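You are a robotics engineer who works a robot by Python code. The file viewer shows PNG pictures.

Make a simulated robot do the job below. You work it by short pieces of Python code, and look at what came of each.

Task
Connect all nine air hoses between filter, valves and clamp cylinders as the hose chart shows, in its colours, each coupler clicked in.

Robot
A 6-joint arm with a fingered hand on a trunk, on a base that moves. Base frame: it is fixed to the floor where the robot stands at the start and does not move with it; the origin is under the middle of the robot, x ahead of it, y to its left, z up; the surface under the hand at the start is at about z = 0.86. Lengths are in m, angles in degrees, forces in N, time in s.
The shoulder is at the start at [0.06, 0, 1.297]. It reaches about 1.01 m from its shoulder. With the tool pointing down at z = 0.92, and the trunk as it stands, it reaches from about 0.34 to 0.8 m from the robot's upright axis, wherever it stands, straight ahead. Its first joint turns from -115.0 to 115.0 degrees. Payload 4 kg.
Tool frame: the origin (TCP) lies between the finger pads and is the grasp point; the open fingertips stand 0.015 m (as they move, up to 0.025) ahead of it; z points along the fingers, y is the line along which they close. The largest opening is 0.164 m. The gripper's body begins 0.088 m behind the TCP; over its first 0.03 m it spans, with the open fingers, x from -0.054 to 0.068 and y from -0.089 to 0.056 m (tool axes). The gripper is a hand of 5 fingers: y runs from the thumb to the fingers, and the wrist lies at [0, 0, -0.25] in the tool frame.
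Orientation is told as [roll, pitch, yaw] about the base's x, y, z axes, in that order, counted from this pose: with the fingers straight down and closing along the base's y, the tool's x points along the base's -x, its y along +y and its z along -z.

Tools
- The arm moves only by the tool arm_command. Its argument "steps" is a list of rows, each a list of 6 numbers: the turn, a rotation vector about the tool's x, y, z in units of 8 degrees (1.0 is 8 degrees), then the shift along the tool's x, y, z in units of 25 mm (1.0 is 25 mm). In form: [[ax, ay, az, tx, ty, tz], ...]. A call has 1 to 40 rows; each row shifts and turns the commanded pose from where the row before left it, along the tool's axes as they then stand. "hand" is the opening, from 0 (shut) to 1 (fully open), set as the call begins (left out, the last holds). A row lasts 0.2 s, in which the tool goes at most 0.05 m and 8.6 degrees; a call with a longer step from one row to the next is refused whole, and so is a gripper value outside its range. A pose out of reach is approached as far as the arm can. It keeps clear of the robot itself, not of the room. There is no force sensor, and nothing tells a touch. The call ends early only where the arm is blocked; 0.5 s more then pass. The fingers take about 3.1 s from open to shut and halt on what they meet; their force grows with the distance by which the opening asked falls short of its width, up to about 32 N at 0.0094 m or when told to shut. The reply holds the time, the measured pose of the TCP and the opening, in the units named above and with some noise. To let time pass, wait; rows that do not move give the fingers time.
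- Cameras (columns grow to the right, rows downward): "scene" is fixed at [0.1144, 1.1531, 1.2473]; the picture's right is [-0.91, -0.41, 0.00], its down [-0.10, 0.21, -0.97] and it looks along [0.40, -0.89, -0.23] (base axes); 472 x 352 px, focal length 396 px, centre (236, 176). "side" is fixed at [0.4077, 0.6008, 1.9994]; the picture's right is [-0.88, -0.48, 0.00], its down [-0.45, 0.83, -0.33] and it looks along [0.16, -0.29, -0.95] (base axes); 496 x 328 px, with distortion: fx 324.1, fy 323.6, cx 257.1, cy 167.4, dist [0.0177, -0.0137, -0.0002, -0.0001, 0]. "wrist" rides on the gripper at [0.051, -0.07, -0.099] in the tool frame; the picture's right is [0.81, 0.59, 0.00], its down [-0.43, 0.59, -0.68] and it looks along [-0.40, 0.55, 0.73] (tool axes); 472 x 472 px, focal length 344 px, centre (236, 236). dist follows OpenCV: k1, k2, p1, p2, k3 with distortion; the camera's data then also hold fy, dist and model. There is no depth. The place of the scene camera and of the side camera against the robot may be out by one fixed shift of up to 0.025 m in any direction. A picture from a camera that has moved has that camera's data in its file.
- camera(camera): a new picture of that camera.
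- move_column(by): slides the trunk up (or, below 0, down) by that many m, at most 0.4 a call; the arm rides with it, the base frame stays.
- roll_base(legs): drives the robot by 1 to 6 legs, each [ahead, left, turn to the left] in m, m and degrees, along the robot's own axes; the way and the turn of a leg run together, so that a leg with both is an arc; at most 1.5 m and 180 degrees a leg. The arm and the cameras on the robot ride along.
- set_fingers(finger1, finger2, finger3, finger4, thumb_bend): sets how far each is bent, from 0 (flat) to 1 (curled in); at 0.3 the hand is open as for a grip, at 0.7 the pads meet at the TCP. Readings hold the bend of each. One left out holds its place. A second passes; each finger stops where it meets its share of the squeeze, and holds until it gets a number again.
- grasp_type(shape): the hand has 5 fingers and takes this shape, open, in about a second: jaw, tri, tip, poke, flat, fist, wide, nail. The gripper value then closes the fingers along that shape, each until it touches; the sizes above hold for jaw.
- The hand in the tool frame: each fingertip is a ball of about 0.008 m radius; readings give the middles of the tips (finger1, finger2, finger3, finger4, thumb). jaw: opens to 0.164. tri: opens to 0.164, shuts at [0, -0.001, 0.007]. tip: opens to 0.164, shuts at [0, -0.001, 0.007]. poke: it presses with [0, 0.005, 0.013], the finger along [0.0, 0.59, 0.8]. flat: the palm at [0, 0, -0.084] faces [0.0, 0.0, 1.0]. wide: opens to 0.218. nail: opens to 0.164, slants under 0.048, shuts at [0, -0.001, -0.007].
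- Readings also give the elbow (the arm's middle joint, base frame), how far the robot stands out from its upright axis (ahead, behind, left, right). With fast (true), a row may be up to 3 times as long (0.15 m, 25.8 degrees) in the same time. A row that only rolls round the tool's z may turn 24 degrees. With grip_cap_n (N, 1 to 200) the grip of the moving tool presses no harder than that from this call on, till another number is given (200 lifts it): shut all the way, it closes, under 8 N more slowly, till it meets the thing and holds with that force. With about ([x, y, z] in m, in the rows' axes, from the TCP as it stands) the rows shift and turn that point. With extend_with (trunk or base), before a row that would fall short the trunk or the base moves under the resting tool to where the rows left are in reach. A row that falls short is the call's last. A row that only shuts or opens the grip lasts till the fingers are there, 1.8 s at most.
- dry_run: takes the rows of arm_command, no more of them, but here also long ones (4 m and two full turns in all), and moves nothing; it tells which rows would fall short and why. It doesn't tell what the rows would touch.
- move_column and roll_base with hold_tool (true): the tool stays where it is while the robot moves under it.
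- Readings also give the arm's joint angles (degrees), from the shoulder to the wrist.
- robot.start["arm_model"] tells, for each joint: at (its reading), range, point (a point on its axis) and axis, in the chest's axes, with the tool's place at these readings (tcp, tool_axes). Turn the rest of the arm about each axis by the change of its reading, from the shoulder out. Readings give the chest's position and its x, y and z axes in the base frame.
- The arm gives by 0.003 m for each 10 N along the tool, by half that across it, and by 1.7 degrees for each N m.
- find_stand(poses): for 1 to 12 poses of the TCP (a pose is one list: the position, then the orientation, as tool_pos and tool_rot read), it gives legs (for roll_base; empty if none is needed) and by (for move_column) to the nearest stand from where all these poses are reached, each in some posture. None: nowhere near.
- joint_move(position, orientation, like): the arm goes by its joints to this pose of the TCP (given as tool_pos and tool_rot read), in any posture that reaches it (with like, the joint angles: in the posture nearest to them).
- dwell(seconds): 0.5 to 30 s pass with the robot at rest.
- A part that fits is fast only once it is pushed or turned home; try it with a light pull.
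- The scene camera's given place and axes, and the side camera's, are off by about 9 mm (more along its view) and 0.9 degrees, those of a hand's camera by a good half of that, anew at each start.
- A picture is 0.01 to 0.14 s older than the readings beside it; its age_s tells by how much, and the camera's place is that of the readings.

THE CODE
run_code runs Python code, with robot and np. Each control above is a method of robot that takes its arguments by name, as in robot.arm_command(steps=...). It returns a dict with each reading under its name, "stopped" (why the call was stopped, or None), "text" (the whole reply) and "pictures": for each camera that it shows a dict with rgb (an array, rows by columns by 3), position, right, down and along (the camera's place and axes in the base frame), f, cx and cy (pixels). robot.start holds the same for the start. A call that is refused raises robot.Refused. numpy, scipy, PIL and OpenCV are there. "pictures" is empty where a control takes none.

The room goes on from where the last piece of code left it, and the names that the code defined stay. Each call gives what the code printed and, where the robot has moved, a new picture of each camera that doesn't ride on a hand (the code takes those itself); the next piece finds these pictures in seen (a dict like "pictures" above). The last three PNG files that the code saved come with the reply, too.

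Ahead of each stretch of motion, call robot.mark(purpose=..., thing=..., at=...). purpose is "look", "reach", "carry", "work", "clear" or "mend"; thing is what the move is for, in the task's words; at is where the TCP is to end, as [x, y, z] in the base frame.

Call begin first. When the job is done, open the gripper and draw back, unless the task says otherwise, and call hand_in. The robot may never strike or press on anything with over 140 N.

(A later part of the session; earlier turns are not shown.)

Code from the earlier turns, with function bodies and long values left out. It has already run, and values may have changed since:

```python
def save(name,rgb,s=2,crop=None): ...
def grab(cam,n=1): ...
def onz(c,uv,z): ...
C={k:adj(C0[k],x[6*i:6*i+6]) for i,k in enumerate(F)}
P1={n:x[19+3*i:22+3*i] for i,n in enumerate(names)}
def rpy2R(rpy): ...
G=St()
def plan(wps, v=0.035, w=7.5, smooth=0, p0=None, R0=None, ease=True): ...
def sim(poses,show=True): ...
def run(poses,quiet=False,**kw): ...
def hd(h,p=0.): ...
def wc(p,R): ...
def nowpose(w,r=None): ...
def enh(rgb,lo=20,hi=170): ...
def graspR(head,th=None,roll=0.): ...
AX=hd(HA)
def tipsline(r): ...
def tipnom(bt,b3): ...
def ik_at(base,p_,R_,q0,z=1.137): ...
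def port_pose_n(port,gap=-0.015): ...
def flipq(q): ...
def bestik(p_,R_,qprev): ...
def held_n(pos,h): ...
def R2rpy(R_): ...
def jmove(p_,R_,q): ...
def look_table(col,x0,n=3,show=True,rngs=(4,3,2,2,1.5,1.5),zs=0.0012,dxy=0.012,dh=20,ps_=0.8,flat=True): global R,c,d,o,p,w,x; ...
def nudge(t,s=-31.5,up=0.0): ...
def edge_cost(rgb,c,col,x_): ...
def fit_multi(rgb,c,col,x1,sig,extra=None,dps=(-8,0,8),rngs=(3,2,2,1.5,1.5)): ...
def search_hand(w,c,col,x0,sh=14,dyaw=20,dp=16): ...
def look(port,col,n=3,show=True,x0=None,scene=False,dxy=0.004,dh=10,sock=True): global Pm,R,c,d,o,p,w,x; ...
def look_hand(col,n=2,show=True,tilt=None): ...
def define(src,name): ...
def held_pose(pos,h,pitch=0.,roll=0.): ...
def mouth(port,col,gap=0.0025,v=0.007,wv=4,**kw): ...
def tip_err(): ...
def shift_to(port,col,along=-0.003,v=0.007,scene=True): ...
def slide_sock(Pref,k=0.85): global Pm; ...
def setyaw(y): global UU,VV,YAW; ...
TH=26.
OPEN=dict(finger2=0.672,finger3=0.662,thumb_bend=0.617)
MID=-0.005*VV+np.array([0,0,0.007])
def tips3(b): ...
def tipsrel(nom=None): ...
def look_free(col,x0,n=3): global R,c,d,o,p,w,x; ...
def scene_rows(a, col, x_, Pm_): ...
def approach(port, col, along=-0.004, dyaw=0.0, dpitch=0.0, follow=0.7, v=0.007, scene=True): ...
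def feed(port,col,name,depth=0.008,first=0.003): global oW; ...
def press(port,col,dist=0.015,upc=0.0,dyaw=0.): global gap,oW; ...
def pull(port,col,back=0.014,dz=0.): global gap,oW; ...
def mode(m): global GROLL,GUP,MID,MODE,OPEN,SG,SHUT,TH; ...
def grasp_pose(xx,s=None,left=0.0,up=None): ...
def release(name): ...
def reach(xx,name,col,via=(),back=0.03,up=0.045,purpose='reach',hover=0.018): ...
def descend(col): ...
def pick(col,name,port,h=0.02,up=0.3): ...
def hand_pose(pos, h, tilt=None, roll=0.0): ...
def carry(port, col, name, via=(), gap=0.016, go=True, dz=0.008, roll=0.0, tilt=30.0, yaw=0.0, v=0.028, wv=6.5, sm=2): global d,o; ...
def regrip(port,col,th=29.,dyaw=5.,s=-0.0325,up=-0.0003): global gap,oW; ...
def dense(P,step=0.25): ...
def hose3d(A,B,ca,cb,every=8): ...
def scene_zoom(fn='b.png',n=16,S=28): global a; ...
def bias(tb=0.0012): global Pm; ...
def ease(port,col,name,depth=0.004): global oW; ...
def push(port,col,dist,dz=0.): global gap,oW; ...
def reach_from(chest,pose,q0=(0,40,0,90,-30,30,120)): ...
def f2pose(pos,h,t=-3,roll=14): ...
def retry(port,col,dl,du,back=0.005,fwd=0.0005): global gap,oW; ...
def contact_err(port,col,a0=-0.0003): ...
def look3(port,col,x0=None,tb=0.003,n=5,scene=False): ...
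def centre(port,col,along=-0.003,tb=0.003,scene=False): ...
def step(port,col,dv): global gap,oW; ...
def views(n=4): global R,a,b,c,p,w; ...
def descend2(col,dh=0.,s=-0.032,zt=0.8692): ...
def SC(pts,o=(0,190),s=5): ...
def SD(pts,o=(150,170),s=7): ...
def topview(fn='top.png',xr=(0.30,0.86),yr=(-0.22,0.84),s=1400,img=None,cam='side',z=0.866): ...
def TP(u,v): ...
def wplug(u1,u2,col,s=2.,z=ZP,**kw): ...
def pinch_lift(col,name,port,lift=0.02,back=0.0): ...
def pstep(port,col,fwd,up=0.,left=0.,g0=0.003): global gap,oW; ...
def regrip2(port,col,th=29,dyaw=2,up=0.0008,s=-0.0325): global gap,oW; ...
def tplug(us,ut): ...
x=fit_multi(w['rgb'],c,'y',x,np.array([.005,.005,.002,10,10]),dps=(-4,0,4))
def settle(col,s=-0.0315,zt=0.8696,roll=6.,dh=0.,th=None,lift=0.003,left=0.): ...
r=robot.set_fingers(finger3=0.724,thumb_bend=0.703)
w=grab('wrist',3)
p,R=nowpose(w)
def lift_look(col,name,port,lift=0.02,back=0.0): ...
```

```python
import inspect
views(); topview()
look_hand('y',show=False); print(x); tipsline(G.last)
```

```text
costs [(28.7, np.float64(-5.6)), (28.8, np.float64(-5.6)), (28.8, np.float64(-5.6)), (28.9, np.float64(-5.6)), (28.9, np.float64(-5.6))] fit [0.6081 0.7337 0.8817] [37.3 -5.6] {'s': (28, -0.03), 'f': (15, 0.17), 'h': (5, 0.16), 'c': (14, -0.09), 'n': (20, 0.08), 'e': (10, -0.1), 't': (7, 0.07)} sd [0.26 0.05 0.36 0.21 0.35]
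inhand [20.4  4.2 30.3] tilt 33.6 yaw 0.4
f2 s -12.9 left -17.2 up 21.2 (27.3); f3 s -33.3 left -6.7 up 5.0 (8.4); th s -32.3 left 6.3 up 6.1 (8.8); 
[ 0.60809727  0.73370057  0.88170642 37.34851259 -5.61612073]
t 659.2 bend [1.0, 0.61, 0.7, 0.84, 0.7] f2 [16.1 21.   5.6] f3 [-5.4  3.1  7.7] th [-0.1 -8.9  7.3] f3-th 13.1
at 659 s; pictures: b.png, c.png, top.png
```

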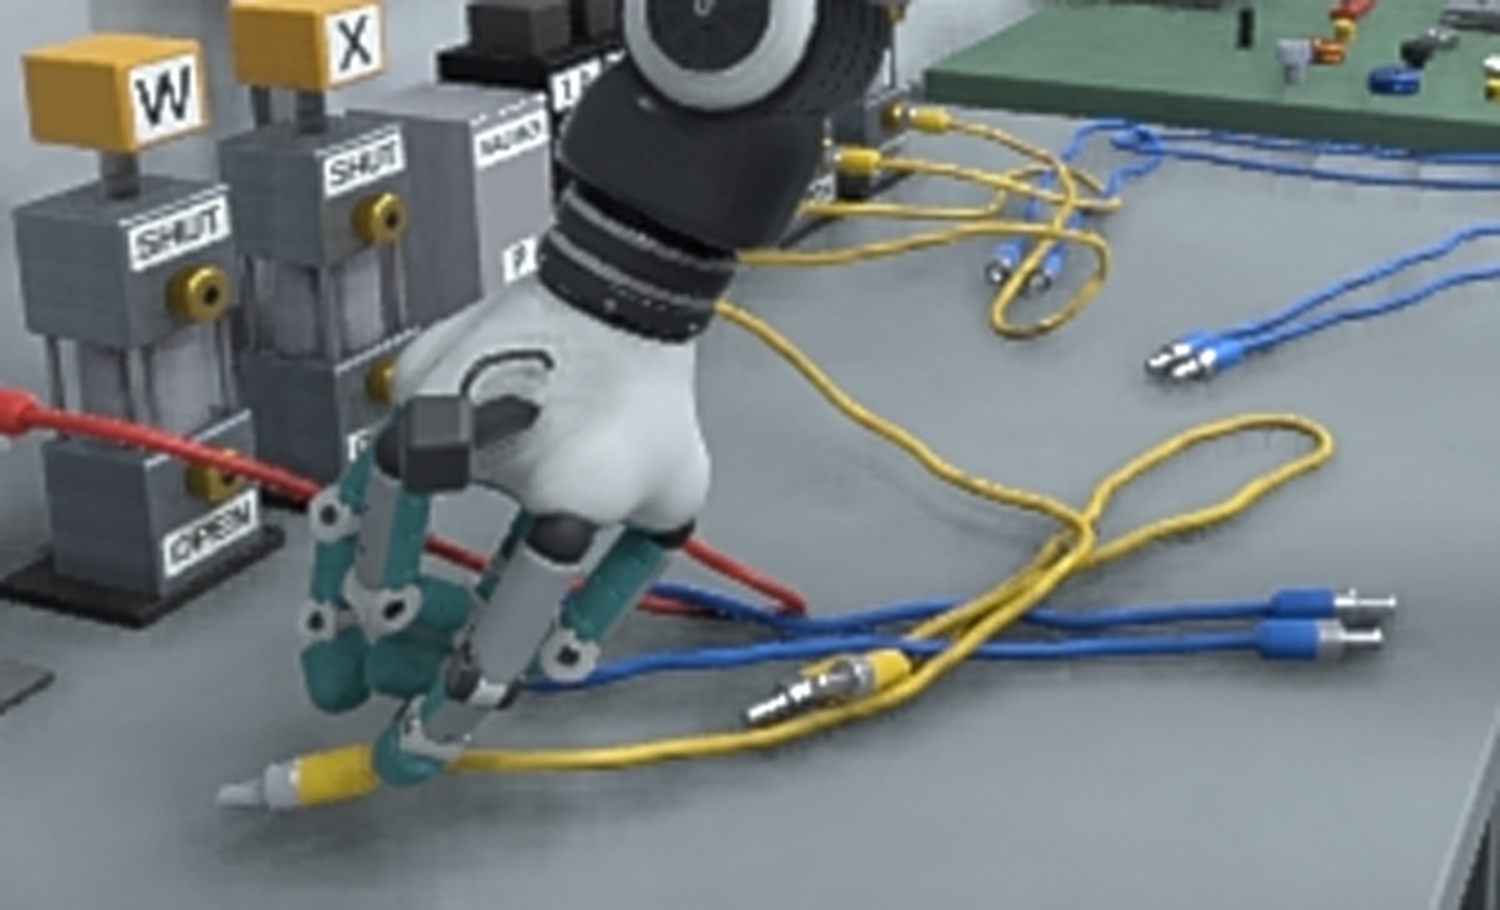

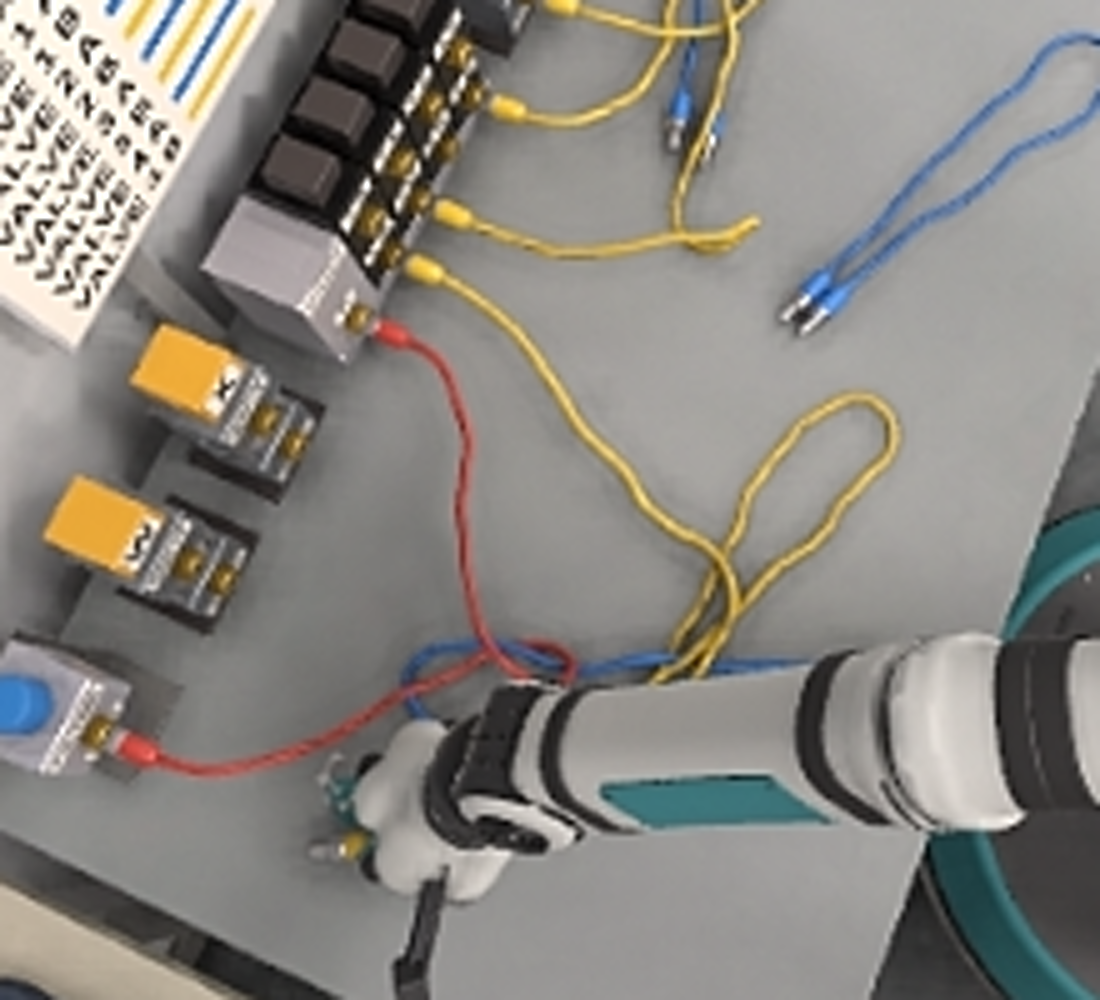

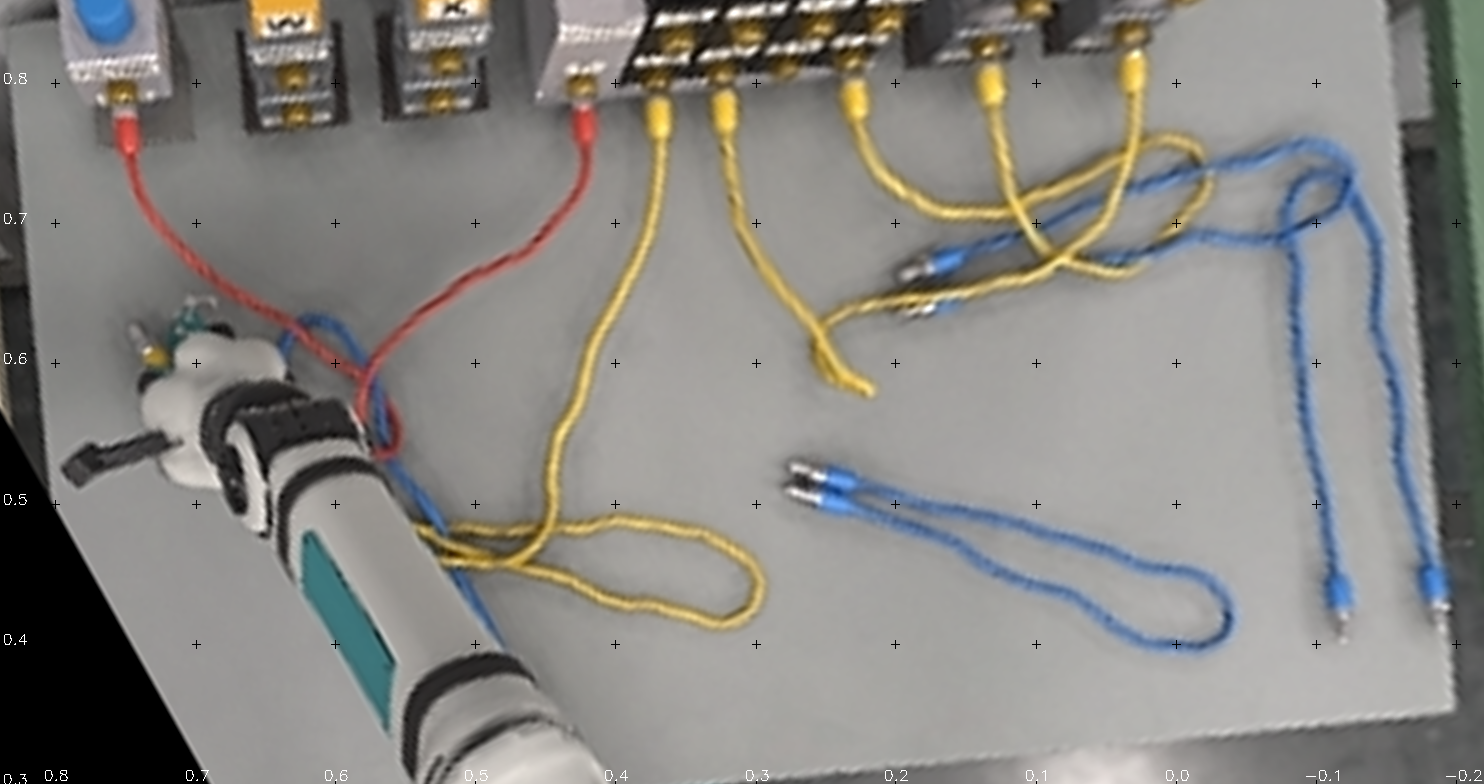

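View /tmp/a.png

```text
The path /tmp/a.png does not exist. Please provide a valid path.
```

```python
import os; print(os.getcwd())
for u in [(535,688),(600,678),(650,665),(720,657),(800,648),(870,640),(940,648),(1000,651),(1100,648),(1250,640)]:
    print(u,onz(C['scene'],np.array(u)/5+[0,170],0.8645).round(3))
print('Ya2')
for u in [(460,762),(560,760),(650,752),(750,738),(850,712),(920,680)]:
    print(u,onz(C['scene'],np.array(u)/5+[0,170],0.8645).round(3))
save('a.png',w['rgb'],2.5)
```

```text
/workdir/runs/start0
(535, 688) [0.6   0.636 0.864]
(600, 678) [0.583 0.621 0.864]
(650, 665) [0.573 0.606 0.864]
(720, 657) [0.553 0.59  0.864]
(800, 648) [0.53  0.572 0.864]
(870, 640) [0.51  0.556 0.864]
(940, 648) [0.483 0.549 0.864]
(1000, 651) [0.462 0.541 0.864]
(1100, 648) [0.43  0.523 0.864]
(1250, 640) [0.381 0.494 0.864]
Ya2
(460, 762) [0.59  0.682 0.864]
(560, 760) [0.561 0.667 0.864]
(650, 752) [0.536 0.65  0.864]
(750, 738) [0.511 0.629 0.864]
(850, 712) [0.489 0.6   0.864]
(920, 680) [0.478 0.572 0.864]
at 659 s; pictures: a.png
```

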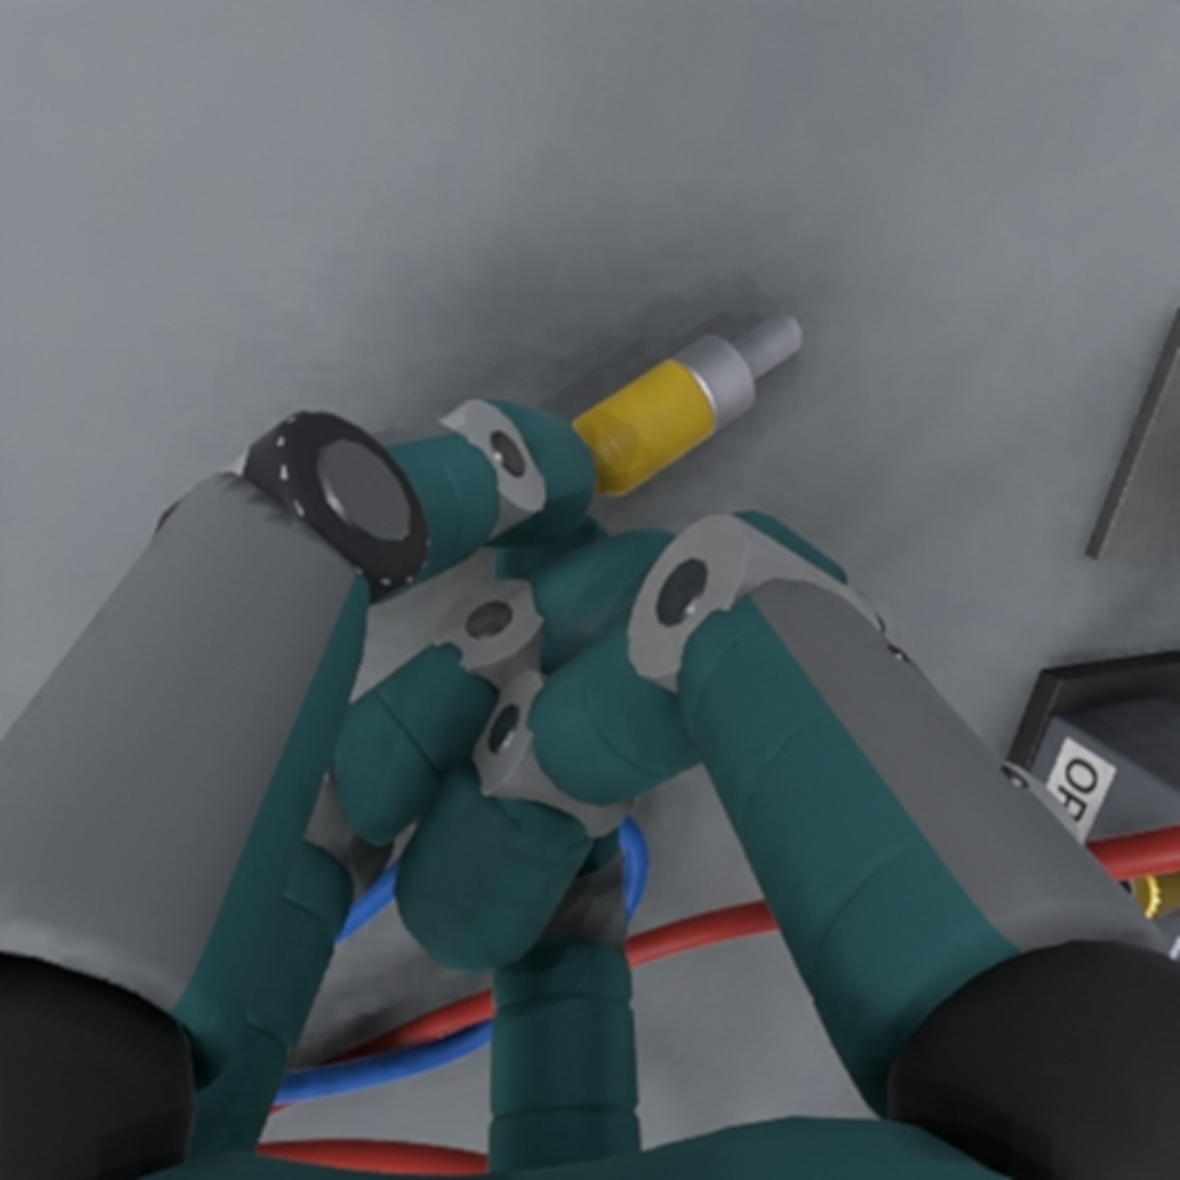

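```python
name='yellow hose coupler for X OPEN'
robot.mark(purpose='carry',thing=name,at=[float(v) for v in P1['XO']-AX*0.04])
M=p+R@MID; print(M)
wps=[hand_pose([0.580,0.700,0.915],37,33,4),hand_pose([0.582,0.680,0.958],37,40,2),hand_pose([0.615,0.630,0.972],31,41,0),hand_pose([0.655,0.575,0.972],19,39,0)]
ps=plan(wps,v=0.016,w=4,smooth=2); Q,e=sim(ps); print(e,len(ps),np.abs(Q).max(0).round(0))
r=run(ps); tipsline(r); views()
```

```text
[0.584223   0.71219737 0.89086432]
rows 15 min [-32.  27.   0.  98. -17.   4.   3.] max [-22.  38.   0. 110.  65.  17.  91.] end [-22.  28.   0. 106. -17.   7.  91.] err 0.0 maxstep 21.5
1.3711820924417922e-13 15 [ 32.  38.   0. 110.  65.  17.  91.]
t 662.8 stopped None pos [0.6552, 0.5752, 0.9789] err mm [ 2.   1.  -0.5] deg [-0.1 -0.1  0. ] q [-22.2, 28.5, 0.0, 105.8, -16.8, 6.9, 91.2]
t 662.8 bend [1.0, 0.61, 0.71, 0.84, 0.7] f2 [16.1 21.   5.6] f3 [-5.2  0.3  7.8] th [ 0.2 -8.   6. ] f3-th 10.1
at 663 s; pictures: scene, side, a.png, b.png, c.png
```

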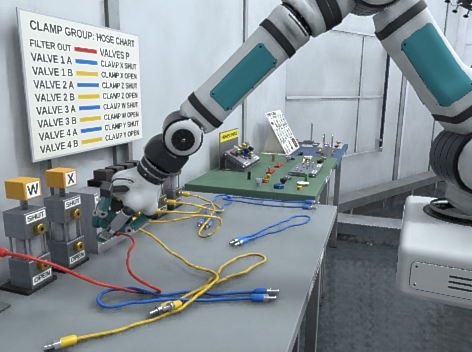

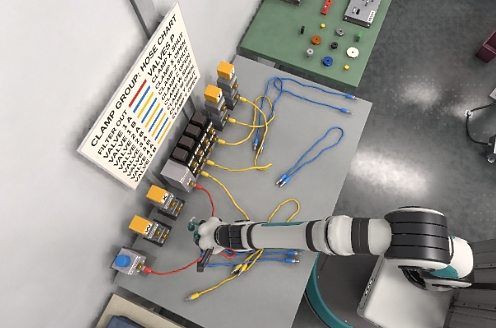

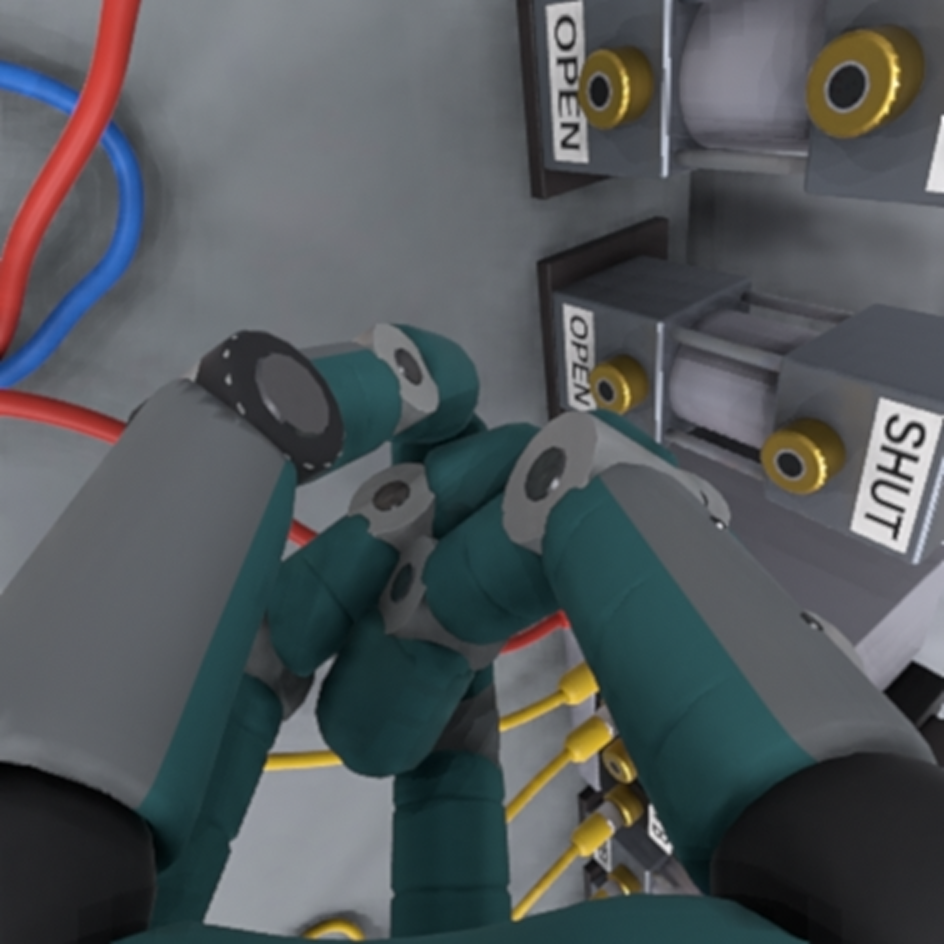

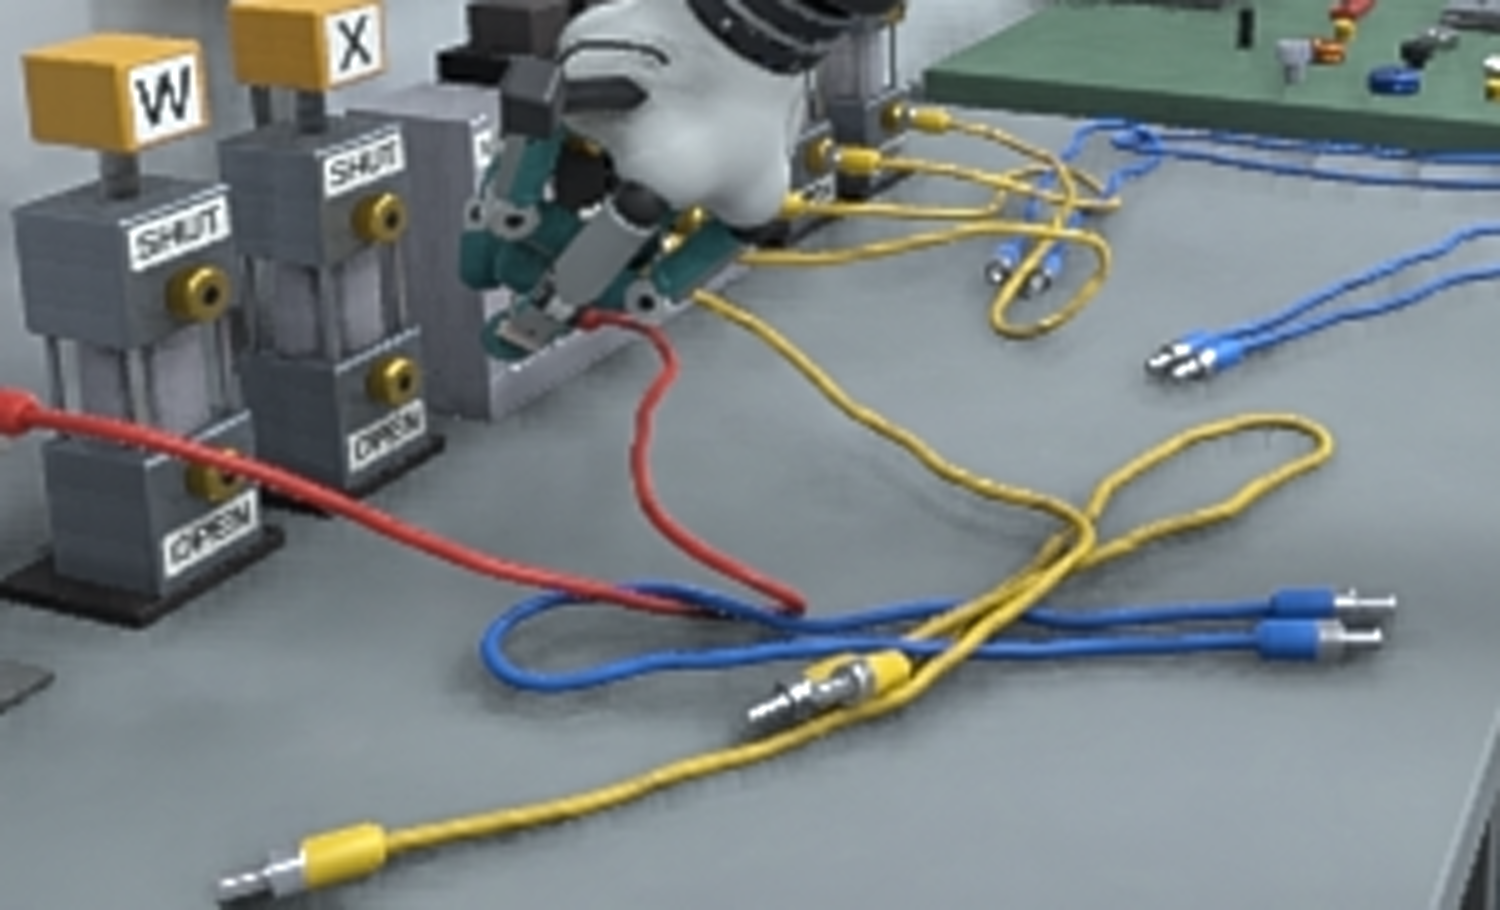

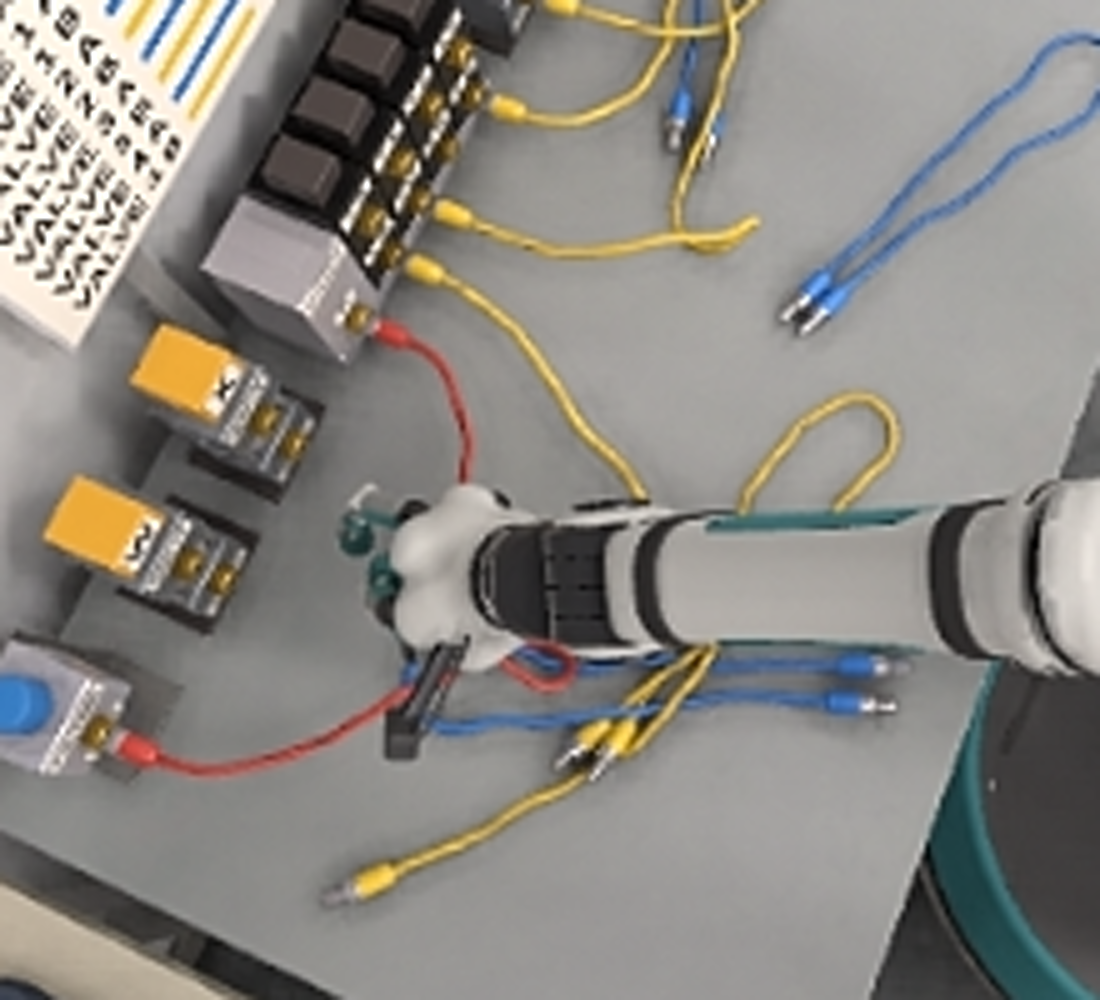

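```python
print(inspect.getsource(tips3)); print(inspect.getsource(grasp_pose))
Rg=graspR(0,28,0)
for b in [0.64,0.65,0.662,0.675,0.685,0.695,0.705,0.715]:
    T=tips3({'finger2':0.61,'finger3':b,'thumb_bend':b}); W=(T-MID)@Rg.T*1e3
    print(b,'f3',(T[1]*1e3).round(1),W[1].round(1),'th',(T[2]*1e3).round(1),W[2].round(1),'gap %.1f'%(np.linalg.norm(T[1]-T[2])*1e3))
print(len(G.log))
for l in G.log[-22:]:
    pp=np.array(l[2]); RR=l[1]; T=np.array(l[4])[[2,4]]; Wd=T@RR.T+pp
    print(np.round(pp,4),'cmd z %.4f'%l[0][2],'tips z',Wd[:,2].round(4),'gap %.1f'%(np.linalg.norm(T[0]-T[1])*1e3),(T*1e3).round(1).tolist())
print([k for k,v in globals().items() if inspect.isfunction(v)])
```

```text
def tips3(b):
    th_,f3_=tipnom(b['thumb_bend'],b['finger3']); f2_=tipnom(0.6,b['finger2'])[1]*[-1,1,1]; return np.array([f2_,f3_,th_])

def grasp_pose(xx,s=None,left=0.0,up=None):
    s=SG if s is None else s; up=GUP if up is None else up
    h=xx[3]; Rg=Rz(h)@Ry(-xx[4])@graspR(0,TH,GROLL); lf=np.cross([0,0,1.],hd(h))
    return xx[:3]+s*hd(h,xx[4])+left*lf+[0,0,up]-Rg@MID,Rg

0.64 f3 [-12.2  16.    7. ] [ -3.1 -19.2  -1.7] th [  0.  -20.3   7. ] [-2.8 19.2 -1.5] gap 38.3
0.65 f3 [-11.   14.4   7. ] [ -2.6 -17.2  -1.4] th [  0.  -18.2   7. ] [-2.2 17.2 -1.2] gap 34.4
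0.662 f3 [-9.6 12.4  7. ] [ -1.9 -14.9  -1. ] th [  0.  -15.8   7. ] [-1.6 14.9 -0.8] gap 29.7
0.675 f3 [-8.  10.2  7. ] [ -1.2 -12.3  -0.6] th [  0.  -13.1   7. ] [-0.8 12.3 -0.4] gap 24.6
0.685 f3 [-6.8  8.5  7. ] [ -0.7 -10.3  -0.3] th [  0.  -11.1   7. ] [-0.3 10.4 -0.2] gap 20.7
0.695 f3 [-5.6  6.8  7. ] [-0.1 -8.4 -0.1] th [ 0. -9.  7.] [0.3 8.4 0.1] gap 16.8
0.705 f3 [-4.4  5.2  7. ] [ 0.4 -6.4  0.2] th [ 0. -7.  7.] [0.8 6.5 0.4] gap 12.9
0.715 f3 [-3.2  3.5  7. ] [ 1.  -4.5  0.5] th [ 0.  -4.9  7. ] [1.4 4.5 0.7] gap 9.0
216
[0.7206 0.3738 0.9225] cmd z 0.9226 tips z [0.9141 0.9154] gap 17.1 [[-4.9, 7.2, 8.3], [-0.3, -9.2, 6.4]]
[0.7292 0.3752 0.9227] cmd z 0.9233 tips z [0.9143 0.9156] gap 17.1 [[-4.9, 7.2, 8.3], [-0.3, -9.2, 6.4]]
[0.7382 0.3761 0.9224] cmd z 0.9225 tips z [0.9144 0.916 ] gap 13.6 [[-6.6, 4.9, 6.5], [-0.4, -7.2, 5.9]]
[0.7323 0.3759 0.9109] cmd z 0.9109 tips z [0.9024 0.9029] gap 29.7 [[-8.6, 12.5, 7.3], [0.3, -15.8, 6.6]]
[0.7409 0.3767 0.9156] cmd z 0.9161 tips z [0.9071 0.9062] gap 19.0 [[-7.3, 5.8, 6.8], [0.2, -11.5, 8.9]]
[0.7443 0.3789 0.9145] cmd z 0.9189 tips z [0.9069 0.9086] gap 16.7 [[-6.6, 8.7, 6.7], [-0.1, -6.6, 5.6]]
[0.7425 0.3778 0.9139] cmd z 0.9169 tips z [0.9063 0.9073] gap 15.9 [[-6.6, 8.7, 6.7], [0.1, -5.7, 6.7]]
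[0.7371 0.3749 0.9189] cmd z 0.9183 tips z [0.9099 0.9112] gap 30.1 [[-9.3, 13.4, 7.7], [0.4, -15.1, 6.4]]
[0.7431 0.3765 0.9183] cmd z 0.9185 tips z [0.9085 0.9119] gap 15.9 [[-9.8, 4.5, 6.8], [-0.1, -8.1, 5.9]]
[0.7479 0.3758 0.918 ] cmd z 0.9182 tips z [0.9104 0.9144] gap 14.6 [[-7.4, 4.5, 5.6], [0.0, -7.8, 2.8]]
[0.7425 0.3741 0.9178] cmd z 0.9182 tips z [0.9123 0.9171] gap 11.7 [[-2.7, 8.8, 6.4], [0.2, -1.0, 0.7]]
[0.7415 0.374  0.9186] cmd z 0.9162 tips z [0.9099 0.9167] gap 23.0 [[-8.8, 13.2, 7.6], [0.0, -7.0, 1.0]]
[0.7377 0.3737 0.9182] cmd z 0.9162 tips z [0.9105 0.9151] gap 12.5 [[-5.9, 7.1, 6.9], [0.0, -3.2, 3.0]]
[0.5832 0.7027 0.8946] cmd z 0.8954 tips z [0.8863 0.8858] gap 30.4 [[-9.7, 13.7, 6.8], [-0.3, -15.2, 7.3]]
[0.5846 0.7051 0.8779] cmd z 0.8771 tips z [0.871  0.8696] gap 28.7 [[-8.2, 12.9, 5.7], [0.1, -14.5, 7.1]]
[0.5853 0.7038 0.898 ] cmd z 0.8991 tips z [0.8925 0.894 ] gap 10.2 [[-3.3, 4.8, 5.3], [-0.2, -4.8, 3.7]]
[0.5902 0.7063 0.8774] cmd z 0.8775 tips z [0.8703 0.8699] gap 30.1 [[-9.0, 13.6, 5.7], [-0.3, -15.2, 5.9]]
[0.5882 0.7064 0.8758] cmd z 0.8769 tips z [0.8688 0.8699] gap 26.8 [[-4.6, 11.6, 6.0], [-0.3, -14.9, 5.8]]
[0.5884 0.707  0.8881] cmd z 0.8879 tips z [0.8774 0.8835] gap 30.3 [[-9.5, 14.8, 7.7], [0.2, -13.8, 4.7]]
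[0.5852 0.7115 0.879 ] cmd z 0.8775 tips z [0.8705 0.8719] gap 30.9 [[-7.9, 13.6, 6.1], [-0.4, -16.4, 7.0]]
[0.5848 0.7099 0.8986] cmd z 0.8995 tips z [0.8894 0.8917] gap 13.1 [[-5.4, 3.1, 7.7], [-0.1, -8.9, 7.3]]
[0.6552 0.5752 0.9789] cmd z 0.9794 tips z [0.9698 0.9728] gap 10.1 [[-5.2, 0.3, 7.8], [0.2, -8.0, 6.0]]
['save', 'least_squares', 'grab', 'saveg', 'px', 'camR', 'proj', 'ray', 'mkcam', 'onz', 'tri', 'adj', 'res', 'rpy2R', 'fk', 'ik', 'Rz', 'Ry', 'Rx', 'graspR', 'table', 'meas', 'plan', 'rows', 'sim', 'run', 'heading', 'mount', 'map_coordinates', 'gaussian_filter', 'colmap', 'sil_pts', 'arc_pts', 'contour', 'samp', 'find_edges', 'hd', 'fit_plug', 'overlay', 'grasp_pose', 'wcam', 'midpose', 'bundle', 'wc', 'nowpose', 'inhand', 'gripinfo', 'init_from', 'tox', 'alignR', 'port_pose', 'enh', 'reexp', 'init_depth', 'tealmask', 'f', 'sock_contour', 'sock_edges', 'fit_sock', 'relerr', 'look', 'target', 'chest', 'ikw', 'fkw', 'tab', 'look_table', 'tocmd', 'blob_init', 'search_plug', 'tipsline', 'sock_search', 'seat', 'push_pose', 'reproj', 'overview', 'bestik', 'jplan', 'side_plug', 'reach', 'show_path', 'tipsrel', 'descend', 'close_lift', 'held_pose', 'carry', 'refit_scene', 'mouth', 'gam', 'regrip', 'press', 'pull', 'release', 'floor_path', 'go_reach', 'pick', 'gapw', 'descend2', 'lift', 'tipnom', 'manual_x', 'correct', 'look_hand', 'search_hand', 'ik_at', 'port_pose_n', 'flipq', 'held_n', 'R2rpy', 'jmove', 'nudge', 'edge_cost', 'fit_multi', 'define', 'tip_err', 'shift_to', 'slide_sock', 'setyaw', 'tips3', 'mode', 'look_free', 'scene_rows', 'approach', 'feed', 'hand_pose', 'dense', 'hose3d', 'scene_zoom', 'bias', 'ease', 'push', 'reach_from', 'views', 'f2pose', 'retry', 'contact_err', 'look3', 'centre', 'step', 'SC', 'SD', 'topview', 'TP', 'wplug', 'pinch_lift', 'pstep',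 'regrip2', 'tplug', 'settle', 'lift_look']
at 663 s; pictures: none, as the robot has not moved
```

```python
for i,l in enumerate(G.log[:-1]):
    pp=np.array(l[2]); RR=rpy2R(l[3]) if True else l[1]; T=np.array(l[4])[[2,4]]; Wd=T@RR.T+pp
    n_=G.log[i+1]; Tn=np.array(n_[4])[[2,4]]; g0=np.linalg.norm(T[0]-T[1])*1e3; g1=np.linalg.norm(Tn[0]-Tn[1])*1e3
    if Wd[:,2].min()<0.885 and n_[0][2]>l[0][2]+0.004:
        tl=np.degrees(np.arccos(-RR[2,2]))
        print(i,np.round(pp[:2],3),'tilt %.0f'%tl,'cmd-meas %.1f'%((l[0][2]-pp[2])*1e3),'tips z',Wd[:,2].round(4),'gap %.1f -> %.1f'%(g0,g1),(Tn*1e3).round(1).tolist(),'next %.1f'%(np.linalg.norm(np.diff(np.array(G.log[min(i+2,len(G.log)-1)][4])[[2,4]],axis=0))*1e3))
topview()
```

```text
2 [ 0.475 -0.041] tilt 28 cmd-meas -0.5 tips z [0.871  0.8724] gap 52.3 -> 22.4 [[-6.3, 5.5, 4.9], [0.2, -15.4, 9.5]] next 22.1
8 [0.72  0.244] tilt 35 cmd-meas -1.9 tips z [0.87   0.8698] gap 37.8 -> 39.1 [[-11.2, 16.0, 6.8], [0.5, -21.3, 6.8]] next 36.5
13 [0.722 0.25 ] tilt 35 cmd-meas -0.2 tips z [0.8704 0.8715] gap 41.0 -> 22.2 [[-11.2, 12.1, 9.0], [-0.6, -6.3, 2.6]] next 44.1
15 [0.724 0.249] tilt 35 cmd-meas -0.1 tips z [0.8737 0.8736] gap 44.1 -> 22.5 [[-7.5, 11.8, 6.9], [0.0, -9.4, 6.0]] next 16.5
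18 [0.72  0.247] tilt 35 cmd-meas 0.9 tips z [0.8694 0.8706] gap 38.4 -> 24.2 [[-4.1, 9.2, 6.5], [0.3, -14.5, 4.9]] next 23.8
19 [0.721 0.248] tilt 35 cmd-meas 1.0 tips z [0.8838 0.8832] gap 24.2 -> 23.8 [[-5.7, 10.5, 7.8], [-0.3, -12.2, 3.1]] next 24.3
32 [0.479 0.005] tilt 31 cmd-meas 1.1 tips z [0.869 0.871] gap 37.8 -> 24.2 [[-4.7, 7.4, 6.7], [0.0, -16.3, 5.1]] next 25.6
33 [0.479 0.004] tilt 31 cmd-meas 2.6 tips z [0.8831 0.8831] gap 24.2 -> 25.6 [[-1.7, 14.3, 8.6], [0.5, -9.9, 0.4]] next 24.5
44 [0.45  0.094] tilt 33 cmd-meas 1.7 tips z [0.8687 0.8705] gap 38.5 -> 29.4 [[-9.8, 12.9, 6.8], [0.3, -14.6, 4.7]] next 29.4
46 [0.449 0.093] tilt 33 cmd-meas 0.9 tips z [0.8705 0.8729] gap 29.4 -> 16.9 [[-4.5, 6.2, 6.7], [0.0, -7.9, -1.4]] next 39.7
49 [0.455 0.084] tilt 33 cmd-meas 0.7 tips z [0.8705 0.872 ] gap 39.7 -> 21.9 [[-1.7, 5.9, 5.1], [-0.3, -15.8, 2.9]] next 22.3
51 [0.458 0.084] tilt 33 cmd-meas -1.1 tips z [0.876  0.8727] gap 22.3 -> 17.8 [[-4.5, 4.7, 6.2], [0.0, -10.8, -1.3]] next 39.9
55 [0.459 0.083] tilt 33 cmd-meas 2.6 tips z [0.8713 0.8731] gap 41.2 -> 40.5 [[-12.7, 18.3, 7.1], [-0.1, -20.2, 5.8]] next 40.5
57 [0.484 0.053] tilt 33 cmd-meas 1.5 tips z [0.8705 0.8717] gap 40.5 -> 27.8 [[-9.6, 10.6, 5.8], [-0.2, -15.5, 4.3]] next 24.9
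61 [0.5   0.009] tilt 32 cmd-meas 1.1 tips z [0.8699 0.8706] gap 39.3 -> 27.2 [[-8.5, 11.8, 7.6], [0.4, -12.7, -0.3]] next 22.9
66 [0.516 0.003] tilt 32 cmd-meas -0.1 tips z [0.8703 0.871 ] gap 39.3 -> 26.7 [[-5.3, 9.9, 9.3], [0.5, -15.6, 4.1]] next 25.0
71 [0.683 0.054] tilt 18 cmd-meas 0.5 tips z [0.878 0.878] gap 30.6 -> 19.6 [[-4.7, 8.7, 7.1], [0.1, -10.3, 7.5]] next 18.4
79 [0.749 0.037] tilt 21 cmd-meas -0.0 tips z [0.8788 0.8791] gap 30.0 -> 20.0 [[-6.6, 8.1, 6.2], [0.6, -10.5, 7.8]] next 19.8
89 [0.414 0.082] tilt 29 cmd-meas -1.9 tips z [0.8699 0.8701] gap 29.7 -> 18.3 [[-5.4, 6.0, 7.1], [0.3, -11.4, 7.9]] next 17.7
100 [0.659 0.242] tilt 28 cmd-meas 0.1 tips z [0.8704 0.8711] gap 30.4 -> 18.7 [[-2.9, 8.2, 5.8], [0.2, -10.2, 6.8]] next 18.7
114 [0.67  0.366] tilt 28 cmd-meas -1.2 tips z [0.8698 0.8691] gap 29.5 -> 17.5 [[-0.5, 7.9, 4.9], [0.3, -9.6, 5.8]] next 19.7
115 [0.63 0.33] tilt 28 cmd-meas 1.3 tips z [0.8829 0.8799] gap 17.5 -> 19.7 [[-0.5, 10.1, 6.0], [0.3, -9.6, 5.8]] next 19.7
119 [0.661 0.409] tilt 29 cmd-meas 1.3 tips z [0.8824 0.8799] gap 19.7 -> 29.4 [[-6.1, 12.8, 5.9], [-0.5, -16.0, 7.9]] next 31.0
123 [0.616 0.595] tilt 14 cmd-meas 1.8 tips z [0.8808 0.8877] gap 31.0 -> 31.0 [[-9.2, 13.7, 7.3], [-0.5, -16.0, 7.9]] next 30.5
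127 [0.674 0.56 ] tilt 28 cmd-meas 0.6 tips z [0.8684 0.8704] gap 28.4 -> 15.6 [[-5.8, 9.3, 7.8], [0.2, -4.1, 2.6]] next 11.3
130 [0.672 0.561] tilt 28 cmd-meas -0.6 tips z [0.8694 0.8702] gap 28.1 -> 19.8 [[-6.2, 10.2, 6.7], [-0.1, -8.6, 8.1]] next 19.8
150 [0.711 0.692] tilt 28 cmd-meas -0.8 tips z [0.8698 0.8707] gap 29.5 -> 19.6 [[-6.3, 6.6, 8.3], [0.2, -11.9, 8.4]] next 17.7
167 [0.592 0.467] tilt 28 cmd-meas -0.2 tips z [0.8699 0.871 ] gap 31.2 -> 17.1 [[-5.9, 8.4, 6.8], [-0.5, -7.8, 7.3]] next 17.1
172 [0.457 0.041] tilt 28 cmd-meas -0.7 tips z [0.8749 0.8745] gap 17.1 -> 29.9 [[-9.2, 12.3, 6.5], [0.7, -15.9, 5.9]] next 28.6
175 [0.627 0.681] tilt 28 cmd-meas -1.2 tips z [0.8694 0.8706] gap 29.4 -> 16.0 [[-6.6, 8.3, 7.1], [-0.4, -6.3, 5.1]] next 16.0
179 [0.619 0.681] tilt 28 cmd-meas -1.9 tips z [0.8691 0.8697] gap 30.2 -> 17.1 [[-5.3, 6.4, 8.4], [0.2, -9.5, 5.5]] next 15.9
189 [0.633 0.389] tilt 28 cmd-meas -0.5 tips z [0.8721 0.8723] gap 13.4 -> 30.9 [[-9.1, 13.2, 6.8], [0.5, -16.2, 6.9]] next 30.1
191 [0.678 0.379] tilt 28 cmd-meas -2.6 tips z [0.8704 0.871 ] gap 30.1 -> 17.1 [[-4.9, 7.2, 8.3], [-0.3, -9.2, 6.4]] next 17.1
208 [0.585 0.705] tilt 28 cmd-meas -0.8 tips z [0.8711 0.8696] gap 28.7 -> 10.2 [[-3.3, 4.8, 5.3], [-0.2, -4.8, 3.7]] next 30.1
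211 [0.588 0.706] tilt 29 cmd-meas 1.1 tips z [0.8689 0.8699] gap 26.8 -> 30.3 [[-9.5, 14.8, 7.7], [0.2, -13.8, 4.7]] next 30.9
213 [0.585 0.712] tilt 29 cmd-meas -1.5 tips z [0.8705 0.8719] gap 30.9 -> 13.1 [[-5.4, 3.1, 7.7], [-0.1, -8.9, 7.3]] next 10.1
at 663 s; pictures: top.png
```

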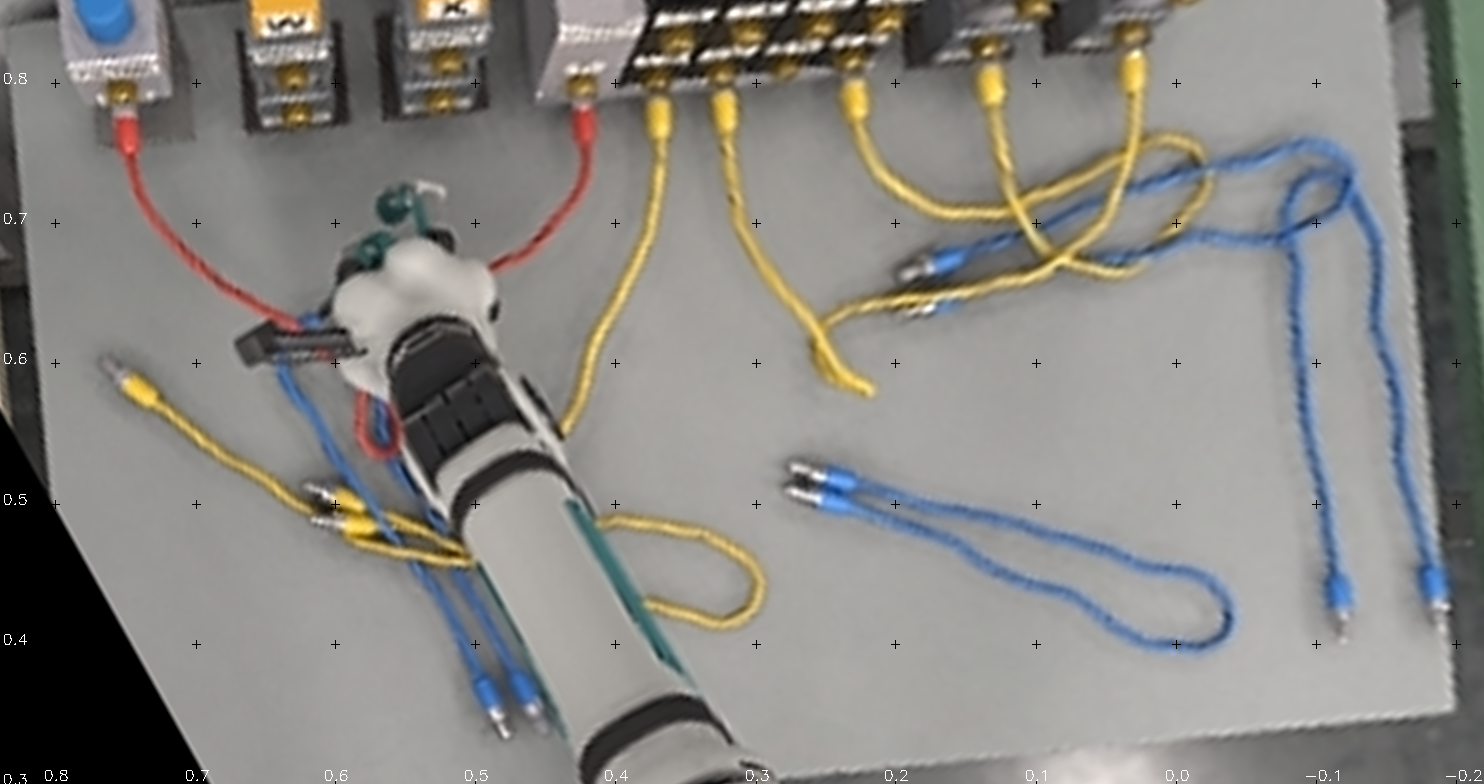

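```python
xx=tplug((140,392),(103,358)); print(xx)
r=robot.set_fingers(finger3=OPEN['finger3'],thumb_bend=OPEN['thumb_bend']) if False else None
robot.mark(purpose='mend',thing=name,at=[float(v) for v in grasp_pose(xx)[0]])
r=robot.set_fingers(finger3=OPEN['finger3'],thumb_bend=OPEN['thumb_bend']); G.last=r
pg,Rg=grasp_pose(xx); pre=pg+[0,0,0.018]-hd(xx[3])*0.004
ps=plan([hand_pose([0.60,0.655,0.968],35,36,0),(pre+[0,0,0.04]-hd(xx[3])*0.008,Rg),(pre,Rg,0.015)],v=0.035,w=7,smooth=1.5); Q,e=sim(ps)
r=run(ps); tipsline(r); look_table('y',xx); print(x, tipsrel(OPEN).round(1))
a=grab('scene',12); save('b.png',a['rgb'],8,(20,290,170,352))
```

```text
[ 0.58778119  0.74846777  0.8685479  47.41950922  0.        ]
rows 10 min [-34.  28.   0.  98. -11.   7.  39.] max [-23.  39.   0. 107.  22.  19.  85.] end [-34.  39.   0.  98.  22.  17.  39.] err 0.0 maxstep 17.2
t 666.6 stopped None pos [0.5673, 0.7241, 0.8953] err mm [ 3.1  1.5 -0.1] deg [-0.2 -0.3  0. ] q [-33.8, 38.8, 0.0, 98.4, 22.3, 16.3, 38.4]
t 666.6 bend [1.0, 0.61, 0.66, 0.84, 0.66] f2 [16.1 21.   5.6] f3 [-8.5 12.7  6.1] th [  0.2 -16.7   5.4] f3-th 30.7
off [ 3.2  1.5 -0.4] fit [0.59   0.7514 0.8678] [52.8  1.4] {'s': (28, -0.04), 'f': (15, 0.28), 'h': (6, 0.1), 'c': (12, 0.13), 'n': (19, 0.16), 'e': (10, -0.21), 't': (7, -0.03)} sd [0.26 0.03 0.33 0.24 0.37]
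a.png crop (90, 20, 400, 300) s 3
[ 0.58996569  0.75137222  0.8677544  52.75037964  1.3889456 ] [[-13.9 -15.6  31.6]
 [-37.7 -13.1  19.5]
 [-34.4  15.5  19.7]]
at 667 s; pictures: scene, side, a.png, b.png
```

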